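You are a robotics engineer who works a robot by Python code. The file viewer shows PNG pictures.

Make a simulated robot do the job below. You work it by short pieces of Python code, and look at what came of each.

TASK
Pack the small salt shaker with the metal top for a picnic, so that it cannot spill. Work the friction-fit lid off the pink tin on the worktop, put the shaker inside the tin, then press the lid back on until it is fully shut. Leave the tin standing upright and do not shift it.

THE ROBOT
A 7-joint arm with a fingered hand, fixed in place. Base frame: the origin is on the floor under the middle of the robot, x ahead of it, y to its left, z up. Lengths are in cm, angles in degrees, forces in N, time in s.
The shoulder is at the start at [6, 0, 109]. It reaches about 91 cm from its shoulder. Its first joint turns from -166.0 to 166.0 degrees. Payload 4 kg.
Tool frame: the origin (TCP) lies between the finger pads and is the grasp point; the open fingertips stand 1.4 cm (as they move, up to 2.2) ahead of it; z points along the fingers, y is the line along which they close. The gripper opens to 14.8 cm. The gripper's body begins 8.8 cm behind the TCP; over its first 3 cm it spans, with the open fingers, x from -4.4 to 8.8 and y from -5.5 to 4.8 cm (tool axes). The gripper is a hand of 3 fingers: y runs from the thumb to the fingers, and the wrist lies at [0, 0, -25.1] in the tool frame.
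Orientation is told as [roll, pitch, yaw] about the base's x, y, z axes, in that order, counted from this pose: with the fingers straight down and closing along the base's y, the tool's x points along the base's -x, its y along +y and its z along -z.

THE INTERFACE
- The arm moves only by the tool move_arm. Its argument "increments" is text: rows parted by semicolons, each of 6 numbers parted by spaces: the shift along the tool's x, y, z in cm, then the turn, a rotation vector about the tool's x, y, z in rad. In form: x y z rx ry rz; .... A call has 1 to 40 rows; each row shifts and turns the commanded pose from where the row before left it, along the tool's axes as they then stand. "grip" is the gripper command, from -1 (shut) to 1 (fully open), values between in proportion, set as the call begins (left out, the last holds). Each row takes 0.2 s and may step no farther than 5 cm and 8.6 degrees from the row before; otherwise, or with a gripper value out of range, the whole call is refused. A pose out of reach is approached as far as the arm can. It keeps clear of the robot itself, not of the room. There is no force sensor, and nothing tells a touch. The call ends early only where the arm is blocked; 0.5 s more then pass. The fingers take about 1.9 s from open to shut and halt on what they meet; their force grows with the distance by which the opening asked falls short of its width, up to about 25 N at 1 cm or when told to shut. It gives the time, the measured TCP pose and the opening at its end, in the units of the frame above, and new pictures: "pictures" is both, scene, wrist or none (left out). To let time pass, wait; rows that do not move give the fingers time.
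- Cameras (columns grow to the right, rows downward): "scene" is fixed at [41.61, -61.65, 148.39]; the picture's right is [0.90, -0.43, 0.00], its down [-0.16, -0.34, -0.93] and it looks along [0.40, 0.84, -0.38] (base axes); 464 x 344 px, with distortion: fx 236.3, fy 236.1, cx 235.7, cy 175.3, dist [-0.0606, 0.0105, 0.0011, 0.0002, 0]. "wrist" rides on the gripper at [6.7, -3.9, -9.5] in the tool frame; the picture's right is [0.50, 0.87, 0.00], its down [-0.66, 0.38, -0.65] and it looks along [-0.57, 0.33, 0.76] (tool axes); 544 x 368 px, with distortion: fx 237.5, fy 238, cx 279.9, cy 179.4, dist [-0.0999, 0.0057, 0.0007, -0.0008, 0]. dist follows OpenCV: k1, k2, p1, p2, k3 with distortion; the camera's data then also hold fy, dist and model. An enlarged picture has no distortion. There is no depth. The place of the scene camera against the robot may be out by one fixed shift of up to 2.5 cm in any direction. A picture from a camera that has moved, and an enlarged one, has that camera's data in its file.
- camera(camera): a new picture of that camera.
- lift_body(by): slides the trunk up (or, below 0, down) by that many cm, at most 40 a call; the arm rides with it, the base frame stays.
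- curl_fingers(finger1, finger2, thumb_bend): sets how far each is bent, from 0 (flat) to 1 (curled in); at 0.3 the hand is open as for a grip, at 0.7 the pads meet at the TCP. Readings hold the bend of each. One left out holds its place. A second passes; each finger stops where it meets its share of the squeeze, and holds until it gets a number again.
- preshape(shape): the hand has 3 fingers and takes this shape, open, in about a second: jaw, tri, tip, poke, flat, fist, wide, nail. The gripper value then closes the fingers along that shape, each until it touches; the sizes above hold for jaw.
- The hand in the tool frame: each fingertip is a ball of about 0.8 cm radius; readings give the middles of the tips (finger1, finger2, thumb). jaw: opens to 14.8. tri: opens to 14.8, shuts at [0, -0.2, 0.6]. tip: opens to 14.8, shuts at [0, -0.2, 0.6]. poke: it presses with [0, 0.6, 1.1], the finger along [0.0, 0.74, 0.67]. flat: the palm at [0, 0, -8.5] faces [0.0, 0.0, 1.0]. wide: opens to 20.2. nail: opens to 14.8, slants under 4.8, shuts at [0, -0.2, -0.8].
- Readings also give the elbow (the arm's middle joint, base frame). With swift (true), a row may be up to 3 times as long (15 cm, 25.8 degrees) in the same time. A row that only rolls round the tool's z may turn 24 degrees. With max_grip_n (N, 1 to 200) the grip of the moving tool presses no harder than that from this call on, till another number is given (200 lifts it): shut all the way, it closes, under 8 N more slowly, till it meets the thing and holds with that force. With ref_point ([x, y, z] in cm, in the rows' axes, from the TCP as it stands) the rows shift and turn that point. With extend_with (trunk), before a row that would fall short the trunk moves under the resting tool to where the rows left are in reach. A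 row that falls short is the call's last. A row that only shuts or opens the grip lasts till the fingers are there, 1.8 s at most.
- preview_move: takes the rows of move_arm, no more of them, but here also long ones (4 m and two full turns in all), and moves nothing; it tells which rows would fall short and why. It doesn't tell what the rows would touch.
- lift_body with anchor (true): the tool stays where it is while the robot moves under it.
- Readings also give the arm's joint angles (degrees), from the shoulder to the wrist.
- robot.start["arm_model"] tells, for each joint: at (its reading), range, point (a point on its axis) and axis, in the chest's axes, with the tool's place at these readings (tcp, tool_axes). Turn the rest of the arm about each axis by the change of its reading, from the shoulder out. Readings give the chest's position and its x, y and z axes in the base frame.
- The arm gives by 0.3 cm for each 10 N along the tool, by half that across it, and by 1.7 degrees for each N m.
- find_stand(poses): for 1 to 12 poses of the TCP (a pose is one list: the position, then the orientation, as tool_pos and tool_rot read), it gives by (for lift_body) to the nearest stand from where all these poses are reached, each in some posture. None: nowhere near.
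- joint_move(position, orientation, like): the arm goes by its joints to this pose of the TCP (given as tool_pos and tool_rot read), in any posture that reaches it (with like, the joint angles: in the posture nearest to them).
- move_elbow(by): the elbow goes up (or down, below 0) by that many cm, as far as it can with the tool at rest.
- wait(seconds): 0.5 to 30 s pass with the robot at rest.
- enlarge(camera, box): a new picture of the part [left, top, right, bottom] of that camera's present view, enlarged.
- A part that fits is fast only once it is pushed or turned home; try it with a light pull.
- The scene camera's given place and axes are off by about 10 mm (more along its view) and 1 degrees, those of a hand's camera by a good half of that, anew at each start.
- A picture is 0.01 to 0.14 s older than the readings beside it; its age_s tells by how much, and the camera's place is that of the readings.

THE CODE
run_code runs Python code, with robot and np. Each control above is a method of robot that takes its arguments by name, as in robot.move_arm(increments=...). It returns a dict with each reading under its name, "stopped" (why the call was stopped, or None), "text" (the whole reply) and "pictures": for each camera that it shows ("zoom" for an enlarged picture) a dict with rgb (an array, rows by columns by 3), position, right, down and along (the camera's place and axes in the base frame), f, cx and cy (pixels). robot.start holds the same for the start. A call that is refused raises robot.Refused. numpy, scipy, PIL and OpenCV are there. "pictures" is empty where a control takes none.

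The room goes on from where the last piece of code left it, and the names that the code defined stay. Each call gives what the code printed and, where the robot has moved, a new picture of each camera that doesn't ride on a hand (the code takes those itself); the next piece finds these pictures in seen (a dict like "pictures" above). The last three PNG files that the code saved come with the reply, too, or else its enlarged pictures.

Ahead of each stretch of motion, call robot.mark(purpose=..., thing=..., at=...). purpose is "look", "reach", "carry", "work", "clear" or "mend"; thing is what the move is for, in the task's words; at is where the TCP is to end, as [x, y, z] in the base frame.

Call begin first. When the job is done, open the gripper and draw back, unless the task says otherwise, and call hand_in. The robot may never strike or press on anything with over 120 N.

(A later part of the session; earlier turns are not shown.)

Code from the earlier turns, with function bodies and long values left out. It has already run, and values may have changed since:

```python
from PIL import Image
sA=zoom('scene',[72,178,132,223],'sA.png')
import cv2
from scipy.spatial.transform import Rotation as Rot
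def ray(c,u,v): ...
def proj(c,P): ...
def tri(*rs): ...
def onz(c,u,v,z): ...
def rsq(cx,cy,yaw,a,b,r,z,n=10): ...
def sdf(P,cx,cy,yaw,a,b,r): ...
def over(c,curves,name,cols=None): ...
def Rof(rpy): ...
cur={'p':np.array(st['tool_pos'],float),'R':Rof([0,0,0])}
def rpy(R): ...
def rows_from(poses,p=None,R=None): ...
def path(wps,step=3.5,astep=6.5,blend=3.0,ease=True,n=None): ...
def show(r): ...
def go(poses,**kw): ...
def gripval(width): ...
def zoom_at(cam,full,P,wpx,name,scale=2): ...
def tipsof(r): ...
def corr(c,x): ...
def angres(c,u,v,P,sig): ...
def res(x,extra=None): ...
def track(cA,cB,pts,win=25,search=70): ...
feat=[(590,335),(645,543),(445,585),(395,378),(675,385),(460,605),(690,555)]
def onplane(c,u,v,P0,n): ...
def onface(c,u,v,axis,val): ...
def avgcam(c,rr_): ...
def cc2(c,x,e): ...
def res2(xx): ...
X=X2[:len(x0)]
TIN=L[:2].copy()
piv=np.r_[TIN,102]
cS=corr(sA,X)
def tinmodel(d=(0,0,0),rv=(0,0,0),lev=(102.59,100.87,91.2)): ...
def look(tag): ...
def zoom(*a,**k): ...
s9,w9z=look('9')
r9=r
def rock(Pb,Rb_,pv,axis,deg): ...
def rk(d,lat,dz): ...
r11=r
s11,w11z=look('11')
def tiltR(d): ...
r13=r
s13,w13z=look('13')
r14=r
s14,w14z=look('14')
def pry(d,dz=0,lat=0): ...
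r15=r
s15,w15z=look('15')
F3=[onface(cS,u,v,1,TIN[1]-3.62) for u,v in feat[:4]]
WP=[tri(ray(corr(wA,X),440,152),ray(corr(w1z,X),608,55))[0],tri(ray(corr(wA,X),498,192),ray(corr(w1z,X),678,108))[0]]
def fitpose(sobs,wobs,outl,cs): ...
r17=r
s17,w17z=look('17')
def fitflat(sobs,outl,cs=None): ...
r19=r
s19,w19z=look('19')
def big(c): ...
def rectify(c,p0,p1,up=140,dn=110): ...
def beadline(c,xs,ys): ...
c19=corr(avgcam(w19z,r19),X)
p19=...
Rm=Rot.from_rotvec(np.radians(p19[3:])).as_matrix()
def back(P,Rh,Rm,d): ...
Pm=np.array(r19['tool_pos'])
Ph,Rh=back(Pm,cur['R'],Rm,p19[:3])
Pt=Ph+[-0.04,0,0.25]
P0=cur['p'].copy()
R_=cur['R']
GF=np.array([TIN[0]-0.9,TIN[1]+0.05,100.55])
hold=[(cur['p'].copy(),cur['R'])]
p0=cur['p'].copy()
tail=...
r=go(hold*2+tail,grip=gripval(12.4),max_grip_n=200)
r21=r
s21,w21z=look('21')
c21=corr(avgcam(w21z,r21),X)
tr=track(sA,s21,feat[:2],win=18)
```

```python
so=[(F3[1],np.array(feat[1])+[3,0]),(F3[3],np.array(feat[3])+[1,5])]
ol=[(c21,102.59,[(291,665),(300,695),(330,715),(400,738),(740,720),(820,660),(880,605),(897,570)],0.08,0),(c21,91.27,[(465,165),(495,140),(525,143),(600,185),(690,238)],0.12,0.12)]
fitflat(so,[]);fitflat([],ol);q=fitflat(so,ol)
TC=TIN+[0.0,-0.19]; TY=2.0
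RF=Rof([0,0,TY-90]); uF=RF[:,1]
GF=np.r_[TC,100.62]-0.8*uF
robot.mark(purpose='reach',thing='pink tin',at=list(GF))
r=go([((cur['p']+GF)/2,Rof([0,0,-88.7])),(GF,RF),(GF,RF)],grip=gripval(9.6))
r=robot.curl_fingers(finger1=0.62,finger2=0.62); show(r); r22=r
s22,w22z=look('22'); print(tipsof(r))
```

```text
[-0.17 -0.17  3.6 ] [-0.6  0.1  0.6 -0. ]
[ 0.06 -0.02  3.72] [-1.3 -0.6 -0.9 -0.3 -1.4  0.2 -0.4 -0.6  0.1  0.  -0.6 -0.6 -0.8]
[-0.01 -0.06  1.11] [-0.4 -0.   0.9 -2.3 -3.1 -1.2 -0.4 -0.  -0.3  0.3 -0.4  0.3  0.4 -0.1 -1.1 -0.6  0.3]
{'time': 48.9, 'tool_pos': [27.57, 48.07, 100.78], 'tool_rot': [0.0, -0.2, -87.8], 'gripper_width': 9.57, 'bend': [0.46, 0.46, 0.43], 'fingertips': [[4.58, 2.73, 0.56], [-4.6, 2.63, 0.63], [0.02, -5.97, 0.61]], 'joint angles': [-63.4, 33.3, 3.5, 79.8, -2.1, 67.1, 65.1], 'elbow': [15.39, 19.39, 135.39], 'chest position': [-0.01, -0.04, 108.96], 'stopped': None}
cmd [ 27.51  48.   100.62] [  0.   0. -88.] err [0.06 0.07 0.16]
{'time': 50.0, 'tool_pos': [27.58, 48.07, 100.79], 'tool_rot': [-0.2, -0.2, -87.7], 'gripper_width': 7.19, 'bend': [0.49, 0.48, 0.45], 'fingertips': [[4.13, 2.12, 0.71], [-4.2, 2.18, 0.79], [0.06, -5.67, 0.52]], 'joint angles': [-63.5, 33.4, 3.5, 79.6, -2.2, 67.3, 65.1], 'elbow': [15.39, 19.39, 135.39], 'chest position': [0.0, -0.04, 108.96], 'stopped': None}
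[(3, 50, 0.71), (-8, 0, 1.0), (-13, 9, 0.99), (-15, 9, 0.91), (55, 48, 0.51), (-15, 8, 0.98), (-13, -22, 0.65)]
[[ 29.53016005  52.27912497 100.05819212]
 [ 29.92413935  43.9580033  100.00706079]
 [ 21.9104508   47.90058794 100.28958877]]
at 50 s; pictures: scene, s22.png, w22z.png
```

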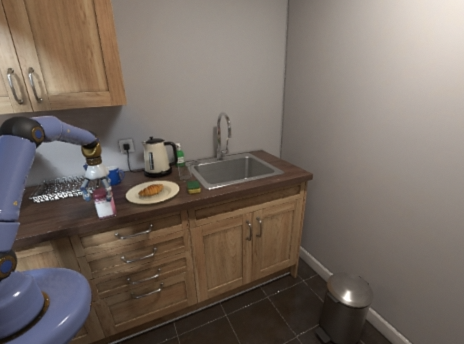

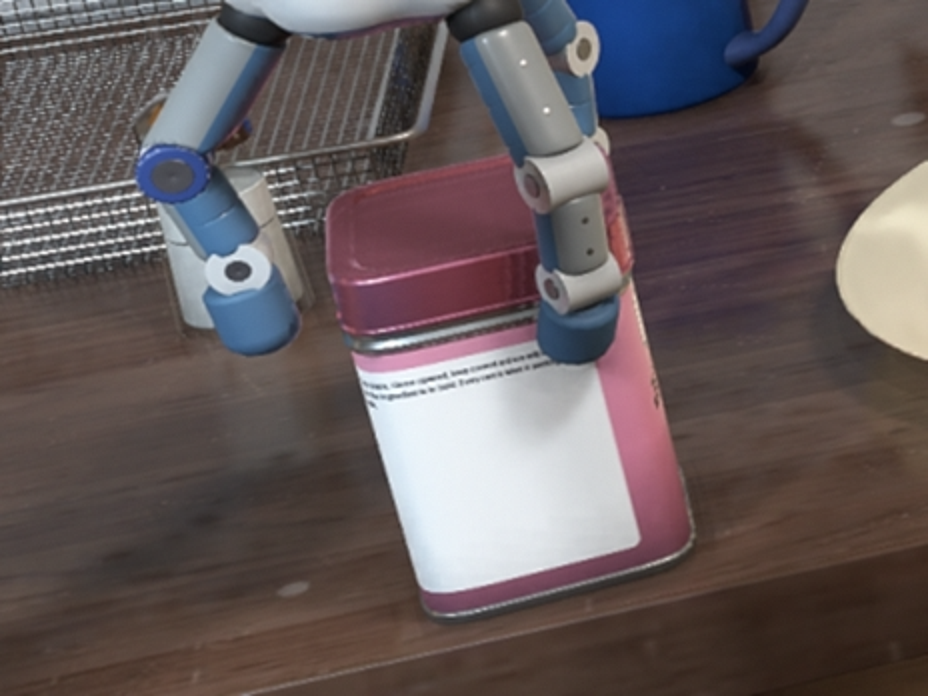

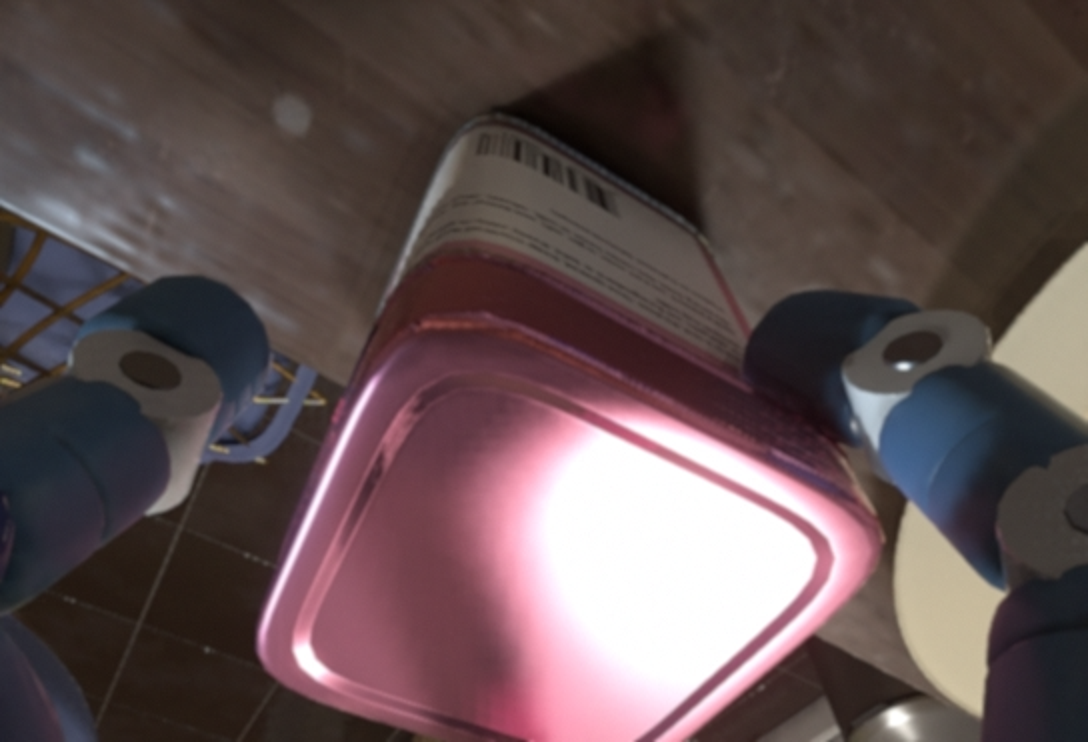

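```python
GF2=GF+[0,0,-0.4]
robot.mark(purpose='work',thing='pink tin',at=list(GF2+0.3*uF))
r=go([(GF+0.25*uF+[0,0,0.25],RF),(GF+0.45*uF+[0,0,0.2],RF),(GF+0.45*uF+[0,0,-0.15],RF),(GF2+0.45*uF,RF)]); r23=r
GF2=cur['p'].copy()
s23,w23z=look('23'); print(tipsof(r))
s23z=zoom('scene',[84,180,120,207],'s23z.png')
```

```text
{'time': 51.3, 'tool_pos': [27.91, 48.02, 100.46], 'tool_rot': [0.0, -0.3, -87.9], 'gripper_width': 7.24, 'bend': [0.49, 0.49, 0.45], 'fingertips': [[4.13, 2.12, 0.71], [-4.14, 2.23, 0.86], [0.06, -5.67, 0.52]], 'joint angles': [-63.2, 33.8, 3.5, 79.4, -2.2, 67.0, 64.7], 'elbow': [15.6, 19.65, 134.78], 'chest position': [0.0, -0.04, 108.96], 'stopped': None}
cmd [ 27.96  48.02 100.22] [  0.   0. -88.] err [-0.05  0.    0.24]
[(17, 58, 0.71), (1, -1, 1.0), (-2, 5, 0.99), (-2, 5, 0.93), (-70, 16, 0.58), (0, 4, 0.96), (-68, 15, 0.72)]
[[29.87737598 52.22113932 99.7283852 ]
 [30.2903702  43.96005273 99.62168868]
 [22.24170918 47.86946818 99.93969297]]
at 51 s; pictures: scene, s23.png, w23z.png, s23z.png
```

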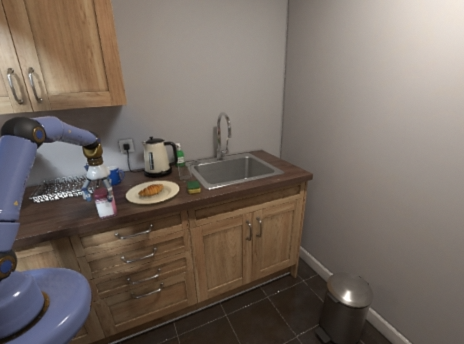

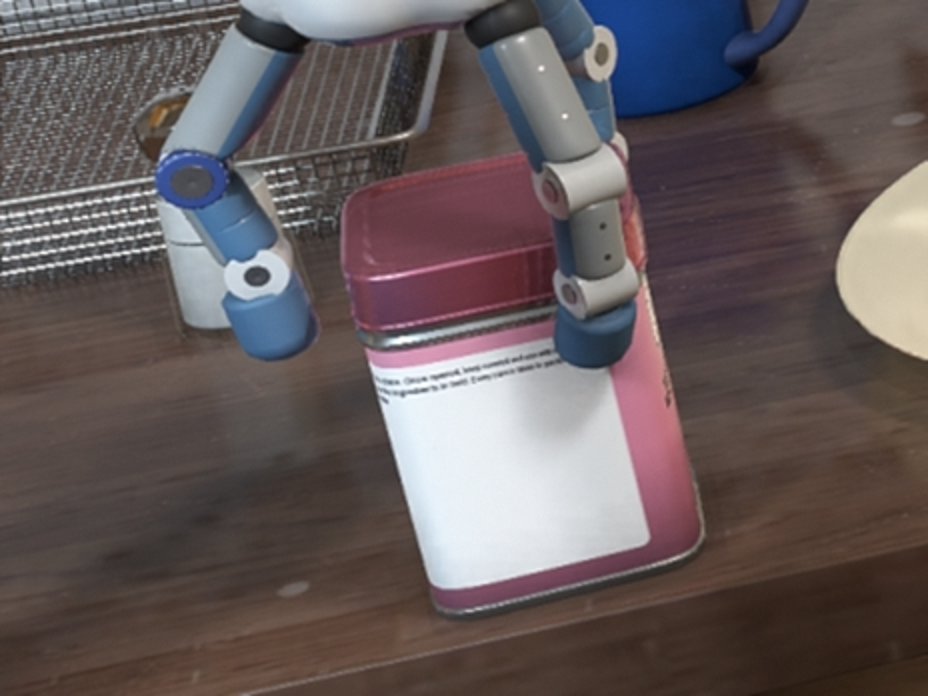

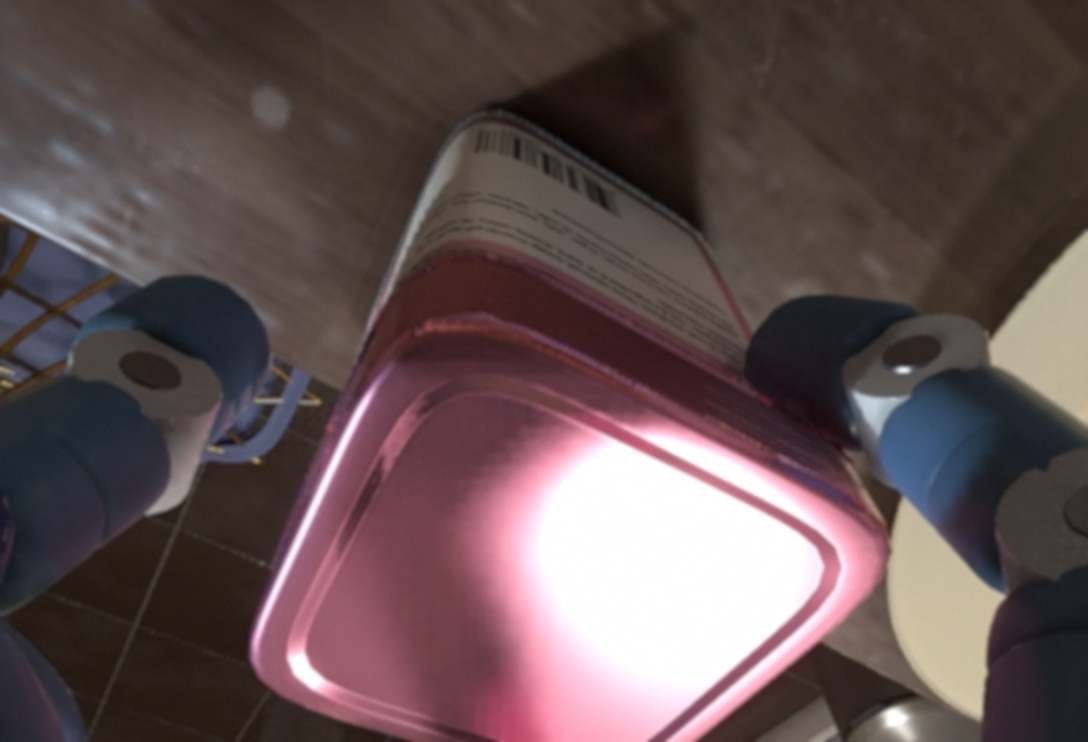

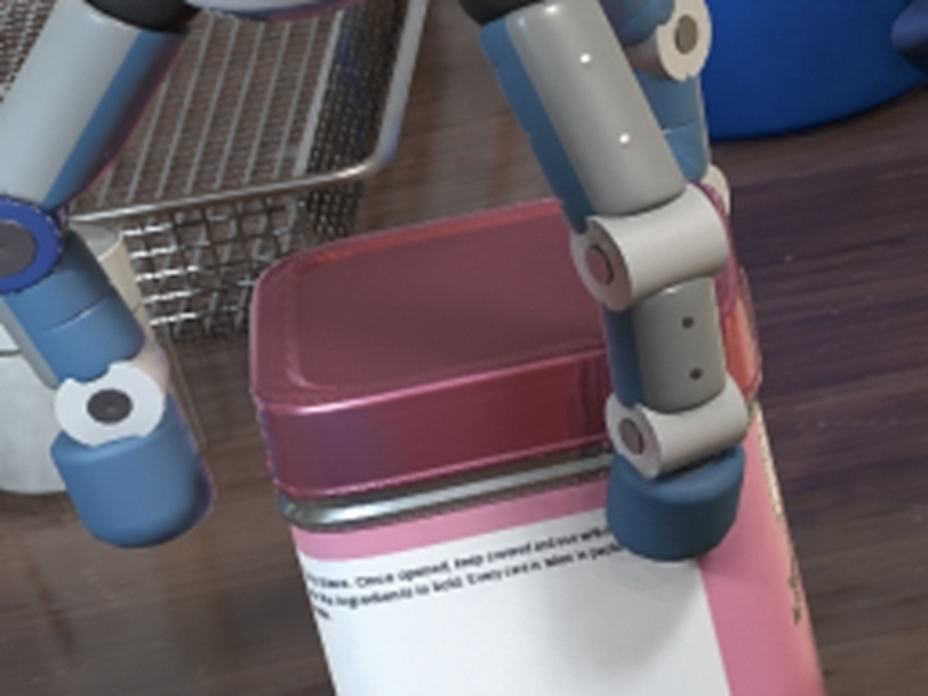

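```python
robot.mark(purpose='reach',thing='lid of the pink tin',at=list(GF2))
r=robot.curl_fingers(thumb_bend=0.537); show(r); r24=r
s24,w24z=look('24'); print(tipsof(r))
s24z=zoom('scene',[84,180,120,207],'s24z.png')
```

```text
{'time': 52.6, 'tool_pos': [28.03, 48.04, 100.43], 'tool_rot': [0.0, -0.3, -87.9], 'gripper_width': 6.15, 'bend': [0.49, 0.48, 0.52], 'fingertips': [[4.06, 2.23, 0.92], [-4.19, 2.32, 0.97], [0.06, -4.17, 0.61]], 'joint angles': [-63.2, 33.8, 3.4, 79.5, -2.2, 67.0, 64.9], 'elbow': [15.6, 19.65, 134.78], 'chest position': [-0.02, -0.04, 108.96], 'stopped': None}
[(18, 59, 0.72), (2, -1, 1.0), (-2, 4, 1.0), (-1, 4, 0.93), (-70, 16, 0.52), (1, 3, 0.98), (-67, 15, 0.72)]
[[30.10990742 52.17411928 99.4887546 ]
 [30.50216302 43.93280936 99.48195198]
 [23.86071904 47.94396282 99.8196942 ]]
at 53 s; pictures: scene, s24.png, w24z.png, s24z.png
```

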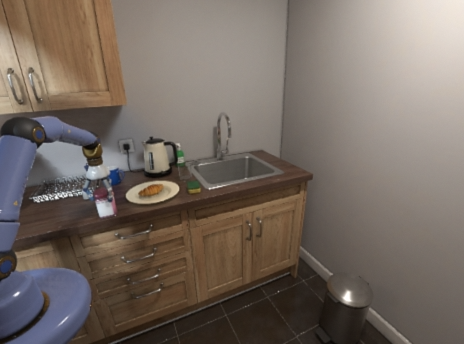

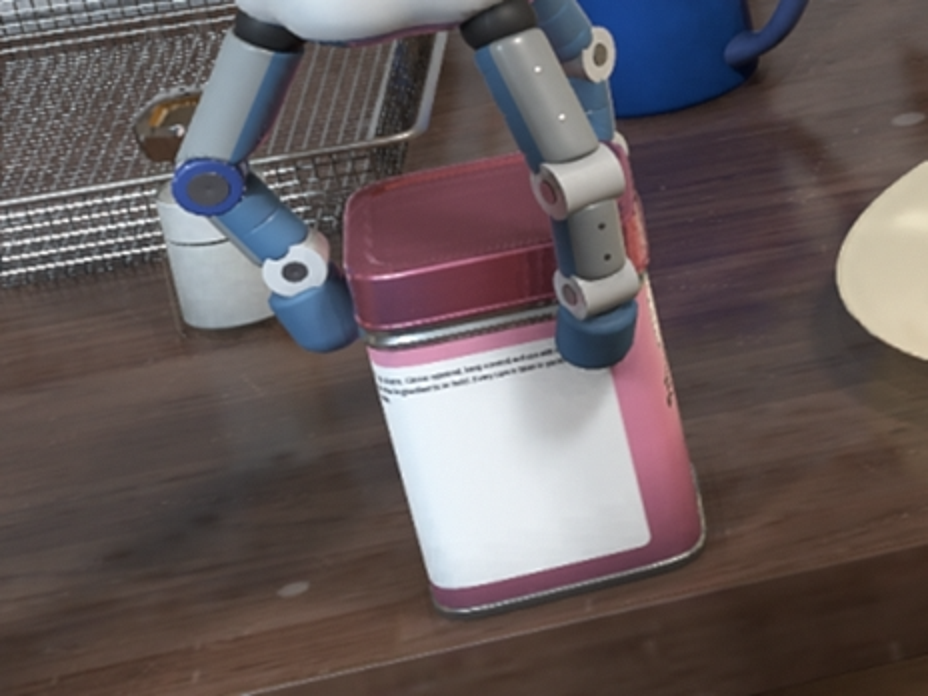

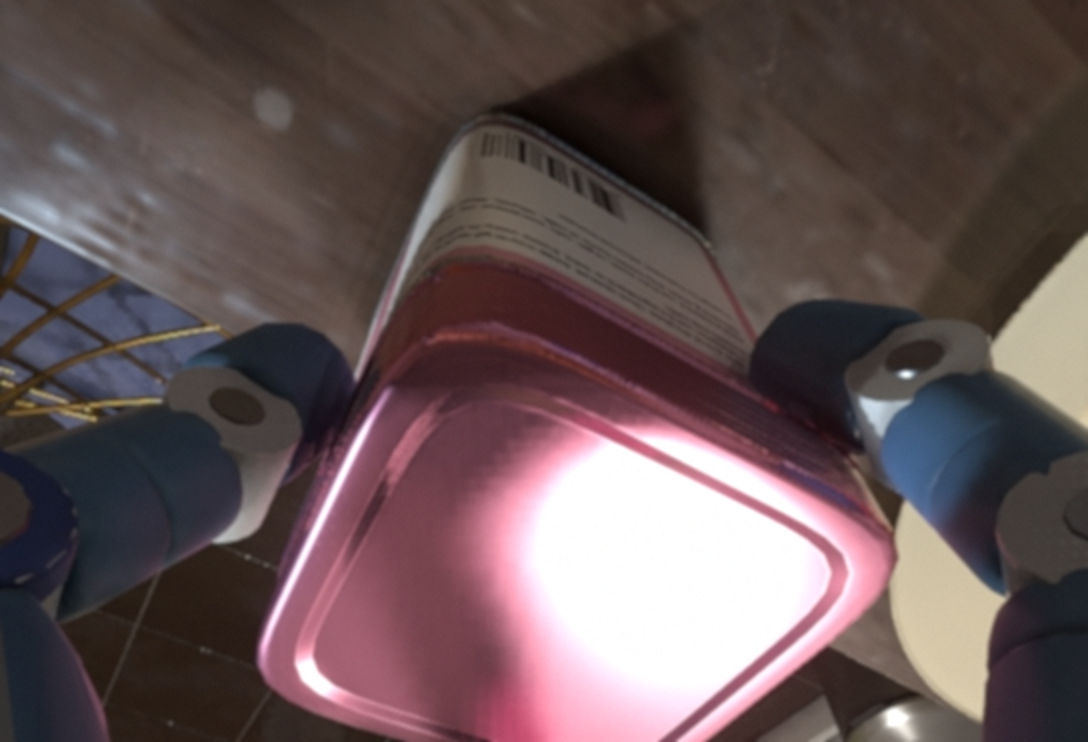

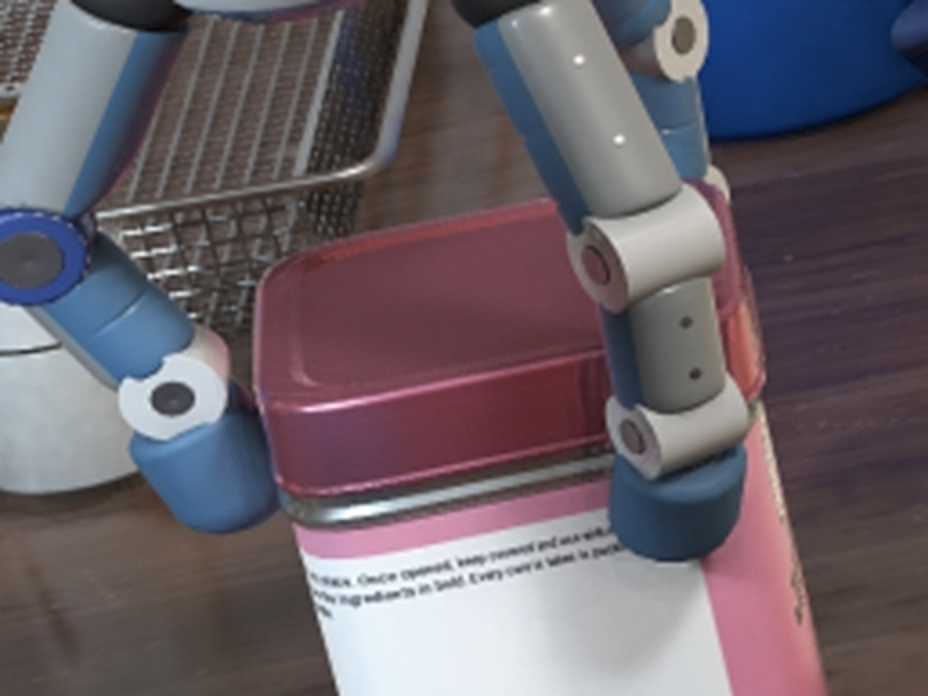

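```python
axF=np.cross(-uF,[0,0,1]); pvF=GF2+2.2*uF+[0,0,-0.85]
def lift(d,dz,lat=0):
    p,Rm=rock(GF2,RF,pvF,axF,d); return p+[0,0,dz]+lat*uF,Rm
robot.mark(purpose='work',thing='lid of the pink tin',at=list(lift(10,-0.4)[0]))
r=go([lift(1,-0.1),lift(2.8,-0.2),lift(4.6,-0.27),lift(6.4,-0.33),lift(8.2,-0.37),lift(10,-0.4)]); r25=r
s25,w25z=look('25'); print(tipsof(r))
s25z=zoom('scene',[84,180,120,207],'s25z.png')
```

```text
{'time': 54.1, 'tool_pos': [28.33, 48.09, 100.53], 'tool_rot': [-9.4, 0.1, -87.8], 'gripper_width': 6.0, 'bend': [0.48, 0.48, 0.53], 'fingertips': [[4.12, 2.4, 0.89], [-4.24, 2.37, 0.98], [0.02, -3.94, 0.56]], 'joint angles': [-57.5, 37.6, 6.3, 73.6, 4.4, 73.5, 58.9], 'elbow': [18.47, 20.3, 133.23], 'chest position': [0.03, -0.05, 108.96], 'stopped': None}
cmd [ 28.14  48.02 100.19] [-10.   0. -88.] err [0.19 0.07 0.34]
[(-41, 1, 0.71), (0, -3, 1.0), (-7, -9, 0.99), (12, -15, 0.82), (-70, 9, 0.69), (29, -17, 0.94), (-70, 8, 0.66)]
[[ 30.39253235  52.2944855   99.26716115]
 [ 30.66918448  43.93910611  99.16867862]
 [ 24.35361402  47.9570984  100.62105865]]
at 54 s; pictures: scene, s25.png, w25z.png, s25z.png
```

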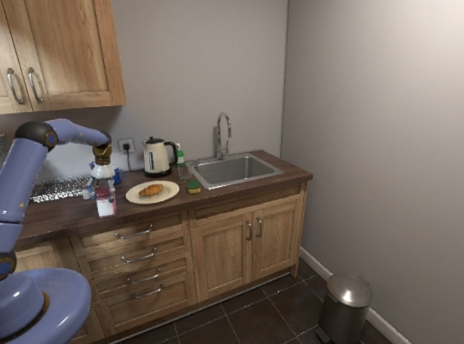

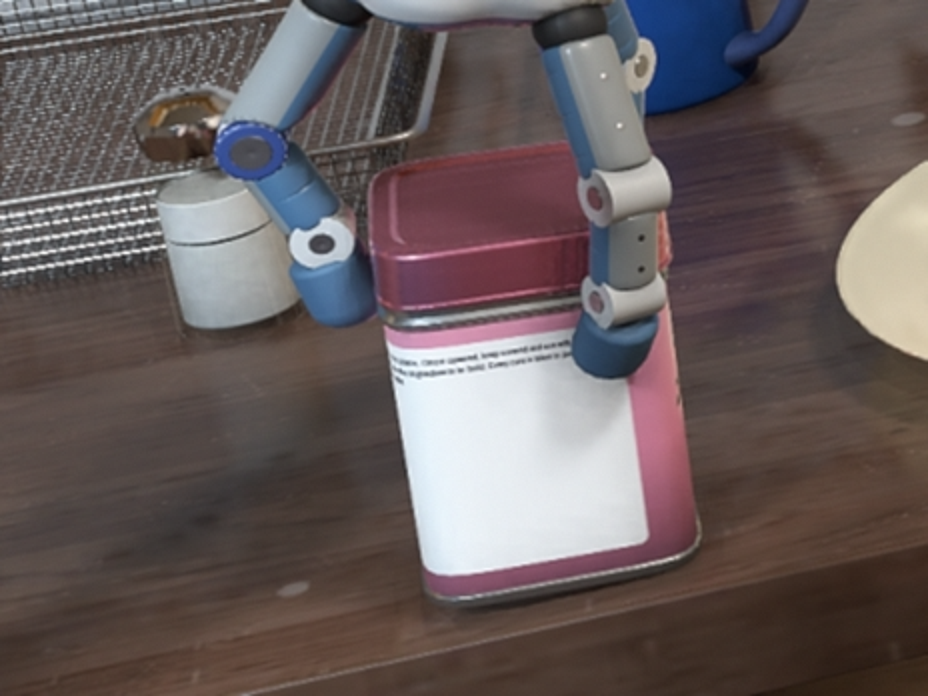

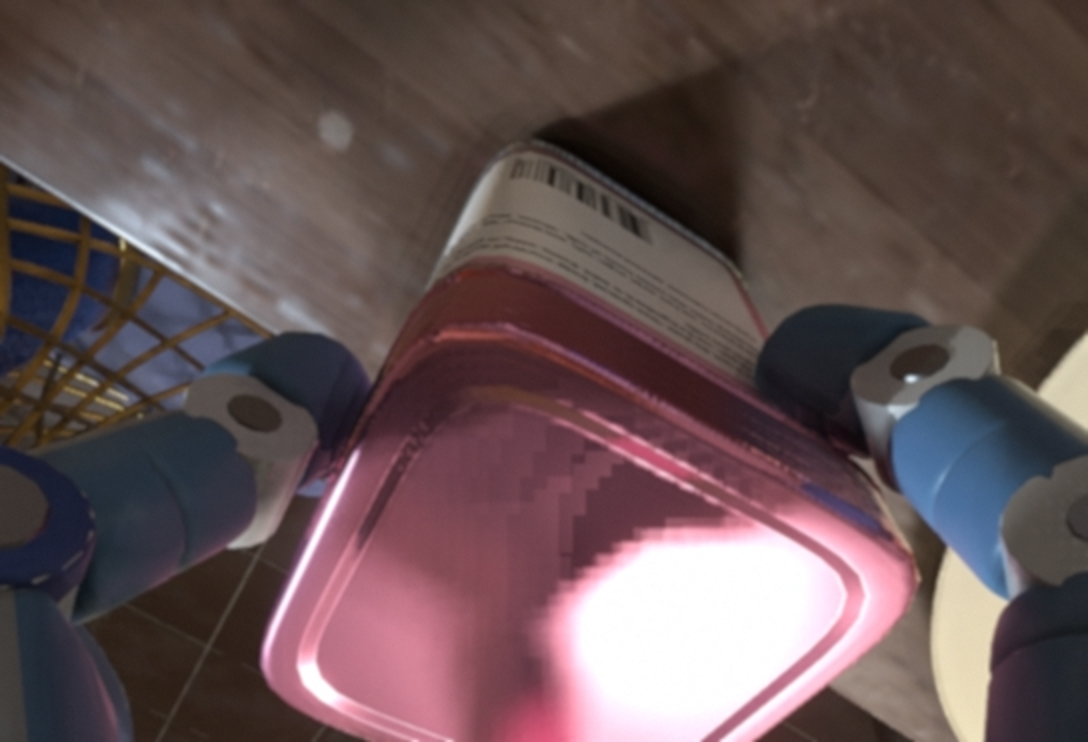

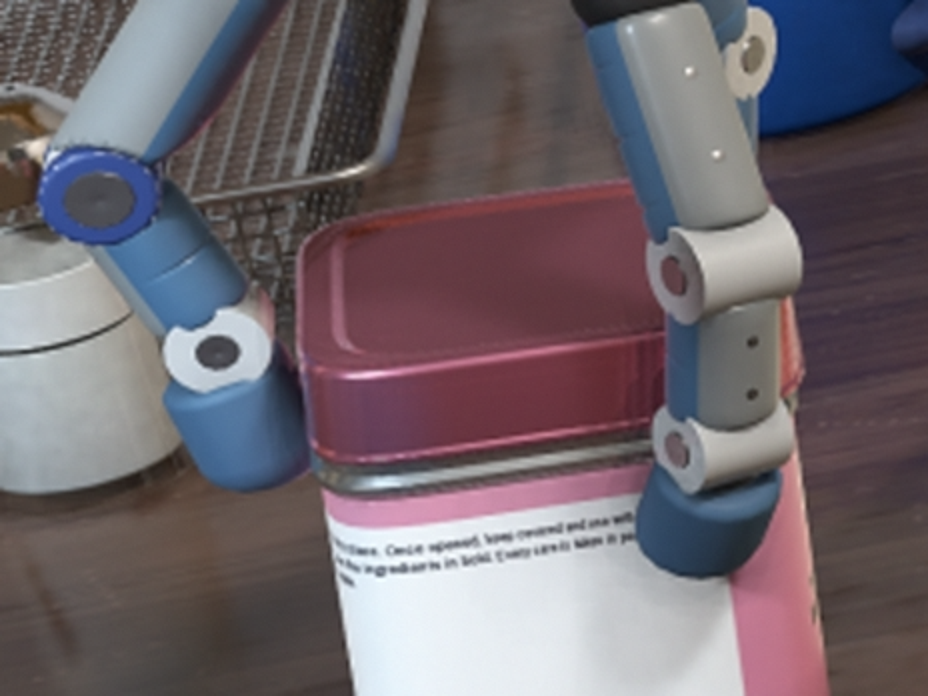

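```python
def warp(c,rr_,pose,xr=(-5,-2.5),yr=(-4.5,4.5),z=100.87,k=110):
    cc=corr(avgcam(c,rr_),X); Rm=Rot.from_rotvec(np.radians(pose[3:])).as_matrix()
    U,V=np.meshgrid(np.linspace(*yr,int((yr[1]-yr[0])*k)),np.linspace(*xr,int((xr[1]-xr[0])*k)))
    P=np.c_[V.ravel(),U.ravel(),np.full(U.size,z-102)]@Rm.T+piv+pose[:3]
    m=proj(cc,P).reshape(U.shape+(2,)).astype('f4')
    return cv2.remap(big(c),m[...,0],m[...,1],cv2.INTER_CUBIC)
ims=[warp(w13z,r13,np.array([0.14,0,0,0,0,2.]),xr=(-4.8,-3.3)),warp(w14z,r14,np.array([0.25,0.1,0,-.3,.3,2.]),xr=(-4.8,-3.3)),warp(w15z,r15,np.array([0.45,-0.08,0.08,-1.5,2.5,4.]),xr=(-4.8,-3.3)),
 warp(w17z,r17,np.array([0.09,-0.67,0,0,0,6.9]),xr=(-4.8,-3.3)),warp(w9z,r9,np.zeros(6),xr=(-4.8,-3.3)),warp(w11z,r11,np.array([0,0,0.1,-2.3,2.5,0]),xr=(-4.8,-3.3))]
o=np.vstack(ims); o=np.clip(255*(o/255.)**0.7,0,255).astype('u1'); Image.fromarray(o).save('o1.png')
```

```text
at 54 s; pictures: o1.png
```

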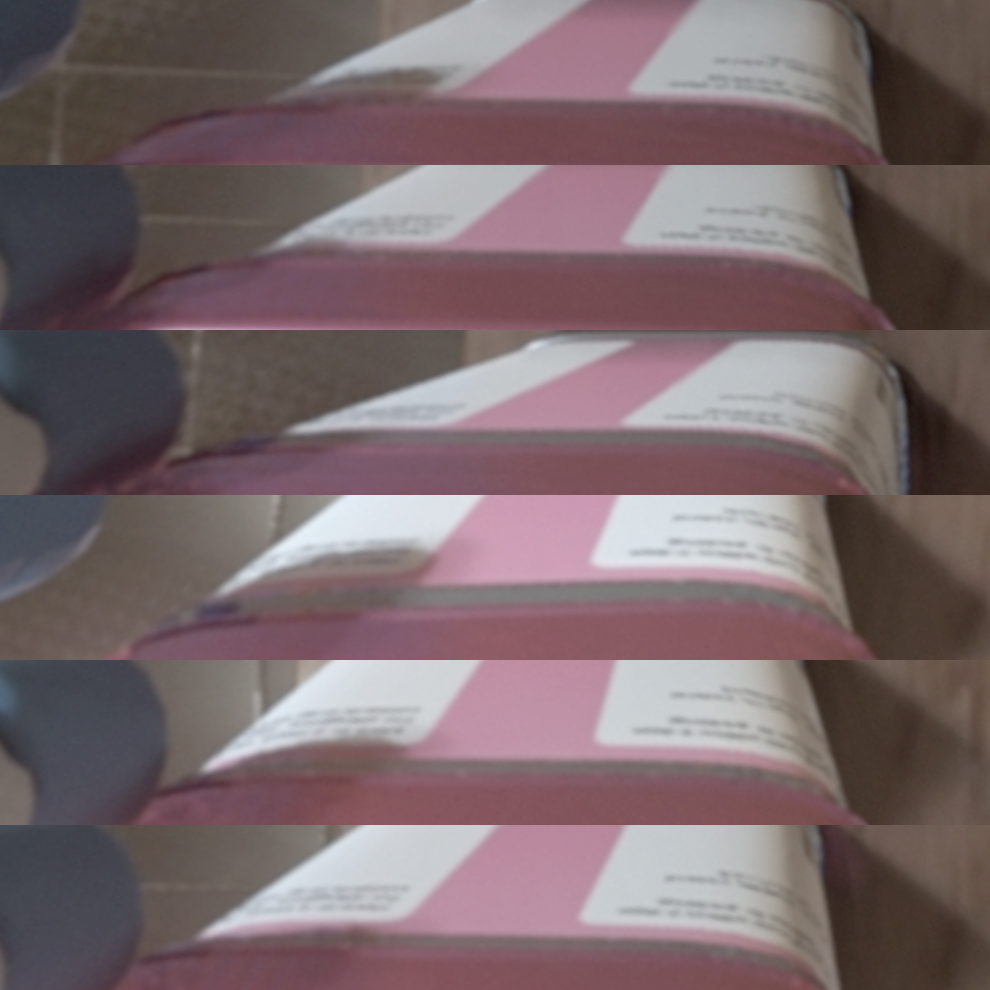

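```python
robot.mark(purpose='mend',thing='pink tin',at=list(lift(2,-0.1,-0.1)[0]))
r=go([lift(7.5,-0.35,-0.03),lift(4.5,-0.25,-0.08),lift(2,-0.15,-0.1)])
def RFt(d): return Rot.from_rotvec(np.radians(d)*axF).as_matrix()@RF
TC=np.array([28.27,48.05])
GH=np.r_[TC,100.85]-2.2*uF
robot.mark(purpose='reach',thing='pink tin',at=list(GH))
hold=[(cur['p'].copy(),cur['R'])]
r=go(hold*2+path([(GH,RFt(7))],n=4),grip=gripval(10.0),max_grip_n=200); r26=r
s26,w26z=look('26'); print(tipsof(r))
```

```text
{'time': 55.3, 'tool_pos': [27.87, 48.02, 100.2], 'tool_rot': [-2.0, 0.2, -88.1], 'gripper_width': 5.95, 'bend': [0.48, 0.48, 0.53], 'fingertips': [[4.0, 2.4, 0.92], [-4.24, 2.37, 0.98], [0.02, -3.94, 0.56]], 'joint angles': [-61.8, 34.3, 4.2, 79.1, -0.5, 67.4, 63.5], 'elbow': [16.09, 19.43, 134.79], 'chest position': [0.0, -0.03, 108.96], 'stopped': None}
cmd [ 27.89  48.01 100.15] [ -2.   0. -88.] err [-0.02  0.01  0.05]
{'time': 57.7, 'tool_pos': [26.04, 47.95, 100.87], 'tool_rot': [-6.9, 0.0, -88.0], 'gripper_width': 10.14, 'bend': [0.43, 0.43, 0.43], 'fingertips': [[4.98, 2.93, 0.61], [-5.02, 2.89, 0.61], [0.03, -5.73, 0.62]], 'joint angles': [-60.4, 34.5, 5.9, 77.9, 3.0, 71.0, 62.3], 'elbow': [16.69, 19.62, 134.63], 'chest position': [-0.02, -0.04, 108.96], 'stopped': None}
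cmd [ 26.07  47.97 100.85] [ -7.   0. -88.] err [-0.03 -0.02  0.02]
[(13, -2, 0.82), (10, -3, 1.0), (7, 3, 1.0), (8, 3, 0.92), (10, -3, 0.97), (10, 1, 0.97), (10, -3, 0.97)]
[[ 28.69996874  53.02592369  99.91241708]
 [ 29.0092776   43.03062955  99.91722256]
 [ 20.27947926  47.77885647 100.94287453]]
at 58 s; pictures: scene, s26.png, w26z.png
```

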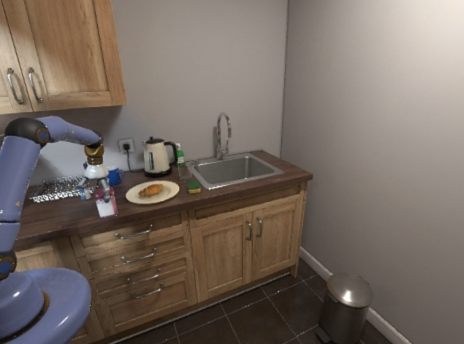

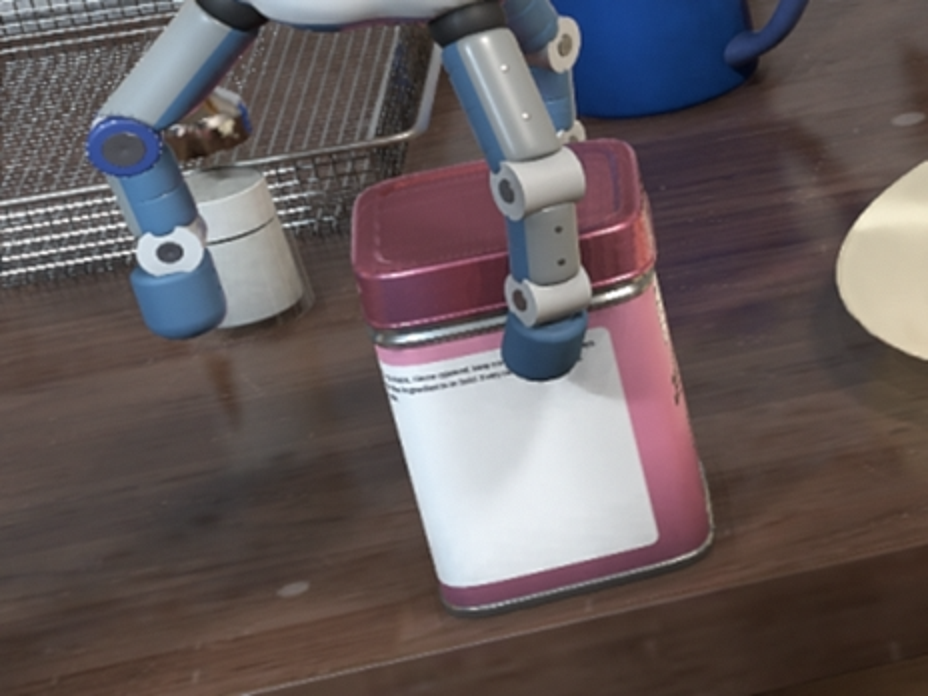

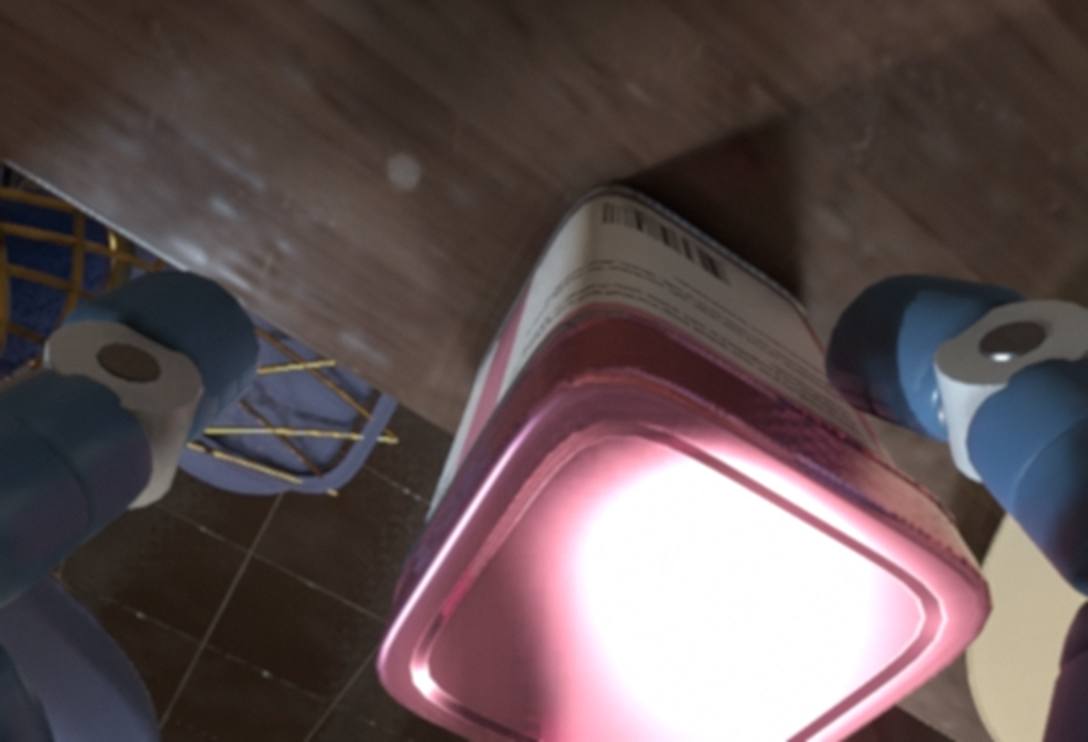

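```python
GH2=GH+0.55*uF+[0,0.05,0.05]
robot.mark(purpose='reach',thing='pink tin',at=list(GH2))
r=go([(GH+(GH2-GH)*k,RFt(7)) for k in (0.15,0.3,0.45,0.6,0.7,0.8,0.9,1,1,1,1,1,1)],grip=-1); r27=r
s27,w27z=look('27'); print(tipsof(r))
s27z=zoom('scene',[84,180,120,207],'s27z.png')
```

```text
{'time': 63.2, 'tool_pos': [26.57, 48.12, 101.0], 'tool_rot': [-6.9, -0.1, -88.0], 'gripper_width': 5.13, 'bend': [0.5, 0.5, 0.64], 'fingertips': [[4.12, 1.99, 0.51], [-4.19, 1.89, 0.5], [0.01, -1.42, 0.25]], 'joint angles': [-60.2, 35.0, 5.8, 76.9, 2.9, 71.5, 62.1], 'elbow': [16.81, 19.63, 134.24], 'chest position': [-0.02, -0.04, 108.96], 'stopped': None}
cmd [ 26.62  48.04 100.9 ] [ -7.   0. -88.] err [-0.05  0.08  0.1 ]
[(43, -13, 0.89), (12, -10, 1.0), (5, -23, 0.99), (39, -27, 0.71), (55, -10, 0.91), (55, -28, 0.89), (34, -8, 0.88)]
[[ 28.33941087  52.30299251 100.24743183]
 [ 28.53140928  43.99468291 100.28387673]
 [ 25.13078315  48.07961201 100.92238764]]
at 63 s; pictures: scene, s27.png, w27z.png, s27z.png
```

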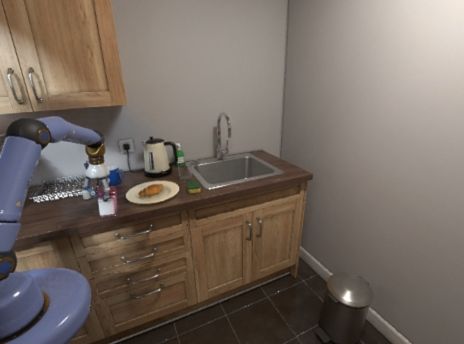

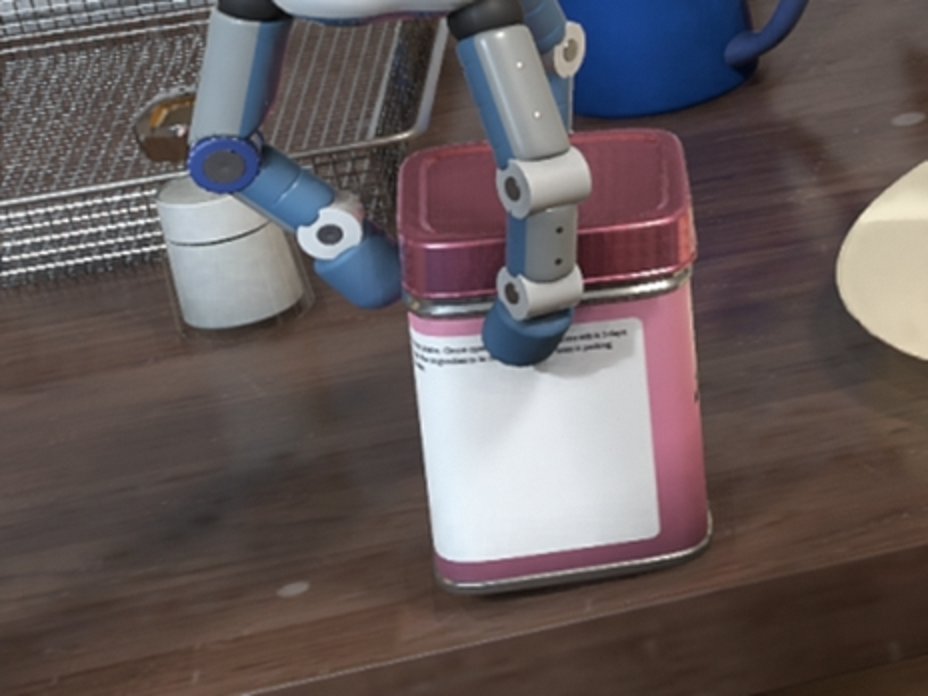

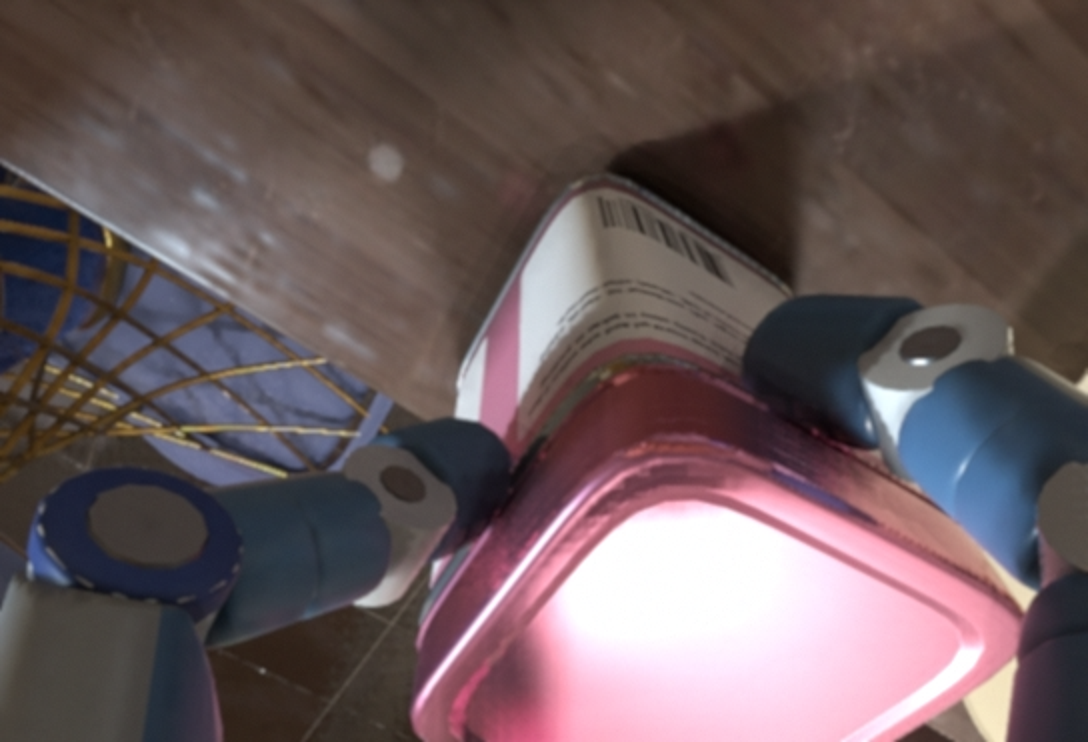

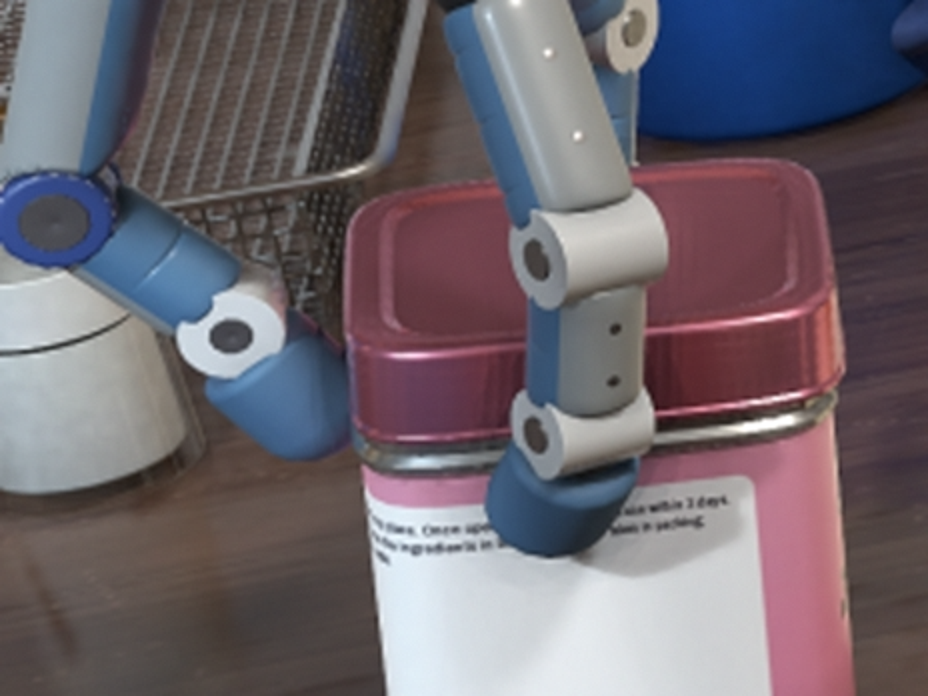

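```python
robot.mark(purpose='mend',thing='pink tin',at=list(GH2))
r=robot.curl_fingers(thumb_bend=0.59); show(r); r28=r
s28,w28z=look('28'); print(tipsof(r))
s28z=zoom('scene',[84,180,120,207],'s28z.png')
```

```text
{'time': 64.2, 'tool_pos': [26.61, 48.02, 100.86], 'tool_rot': [-6.9, 0.0, -88.0], 'gripper_width': 4.43, 'bend': [0.5, 0.5, 0.58], 'fingertips': [[4.12, 1.99, 0.51], [-4.16, 1.78, 0.41], [0.03, -2.4, 0.13]], 'joint angles': [-60.1, 35.0, 5.8, 76.9, 3.0, 71.4, 61.9], 'elbow': [16.81, 19.63, 134.24], 'chest position': [-0.01, -0.03, 108.96], 'stopped': None}
[(38, -12, 0.88), (11, -9, 1.0), (5, -21, 0.99), (31, -24, 0.76), (50, -9, 0.93), (50, -25, 0.89), (34, -8, 0.9)]
[[ 28.37936525  52.20429892 100.11462145]
 [ 28.4719874   43.92248633 100.23912592]
 [ 24.21217855  47.96628452 101.01926996]]
at 64 s; pictures: scene, s28.png, w28z.png, s28z.png
```

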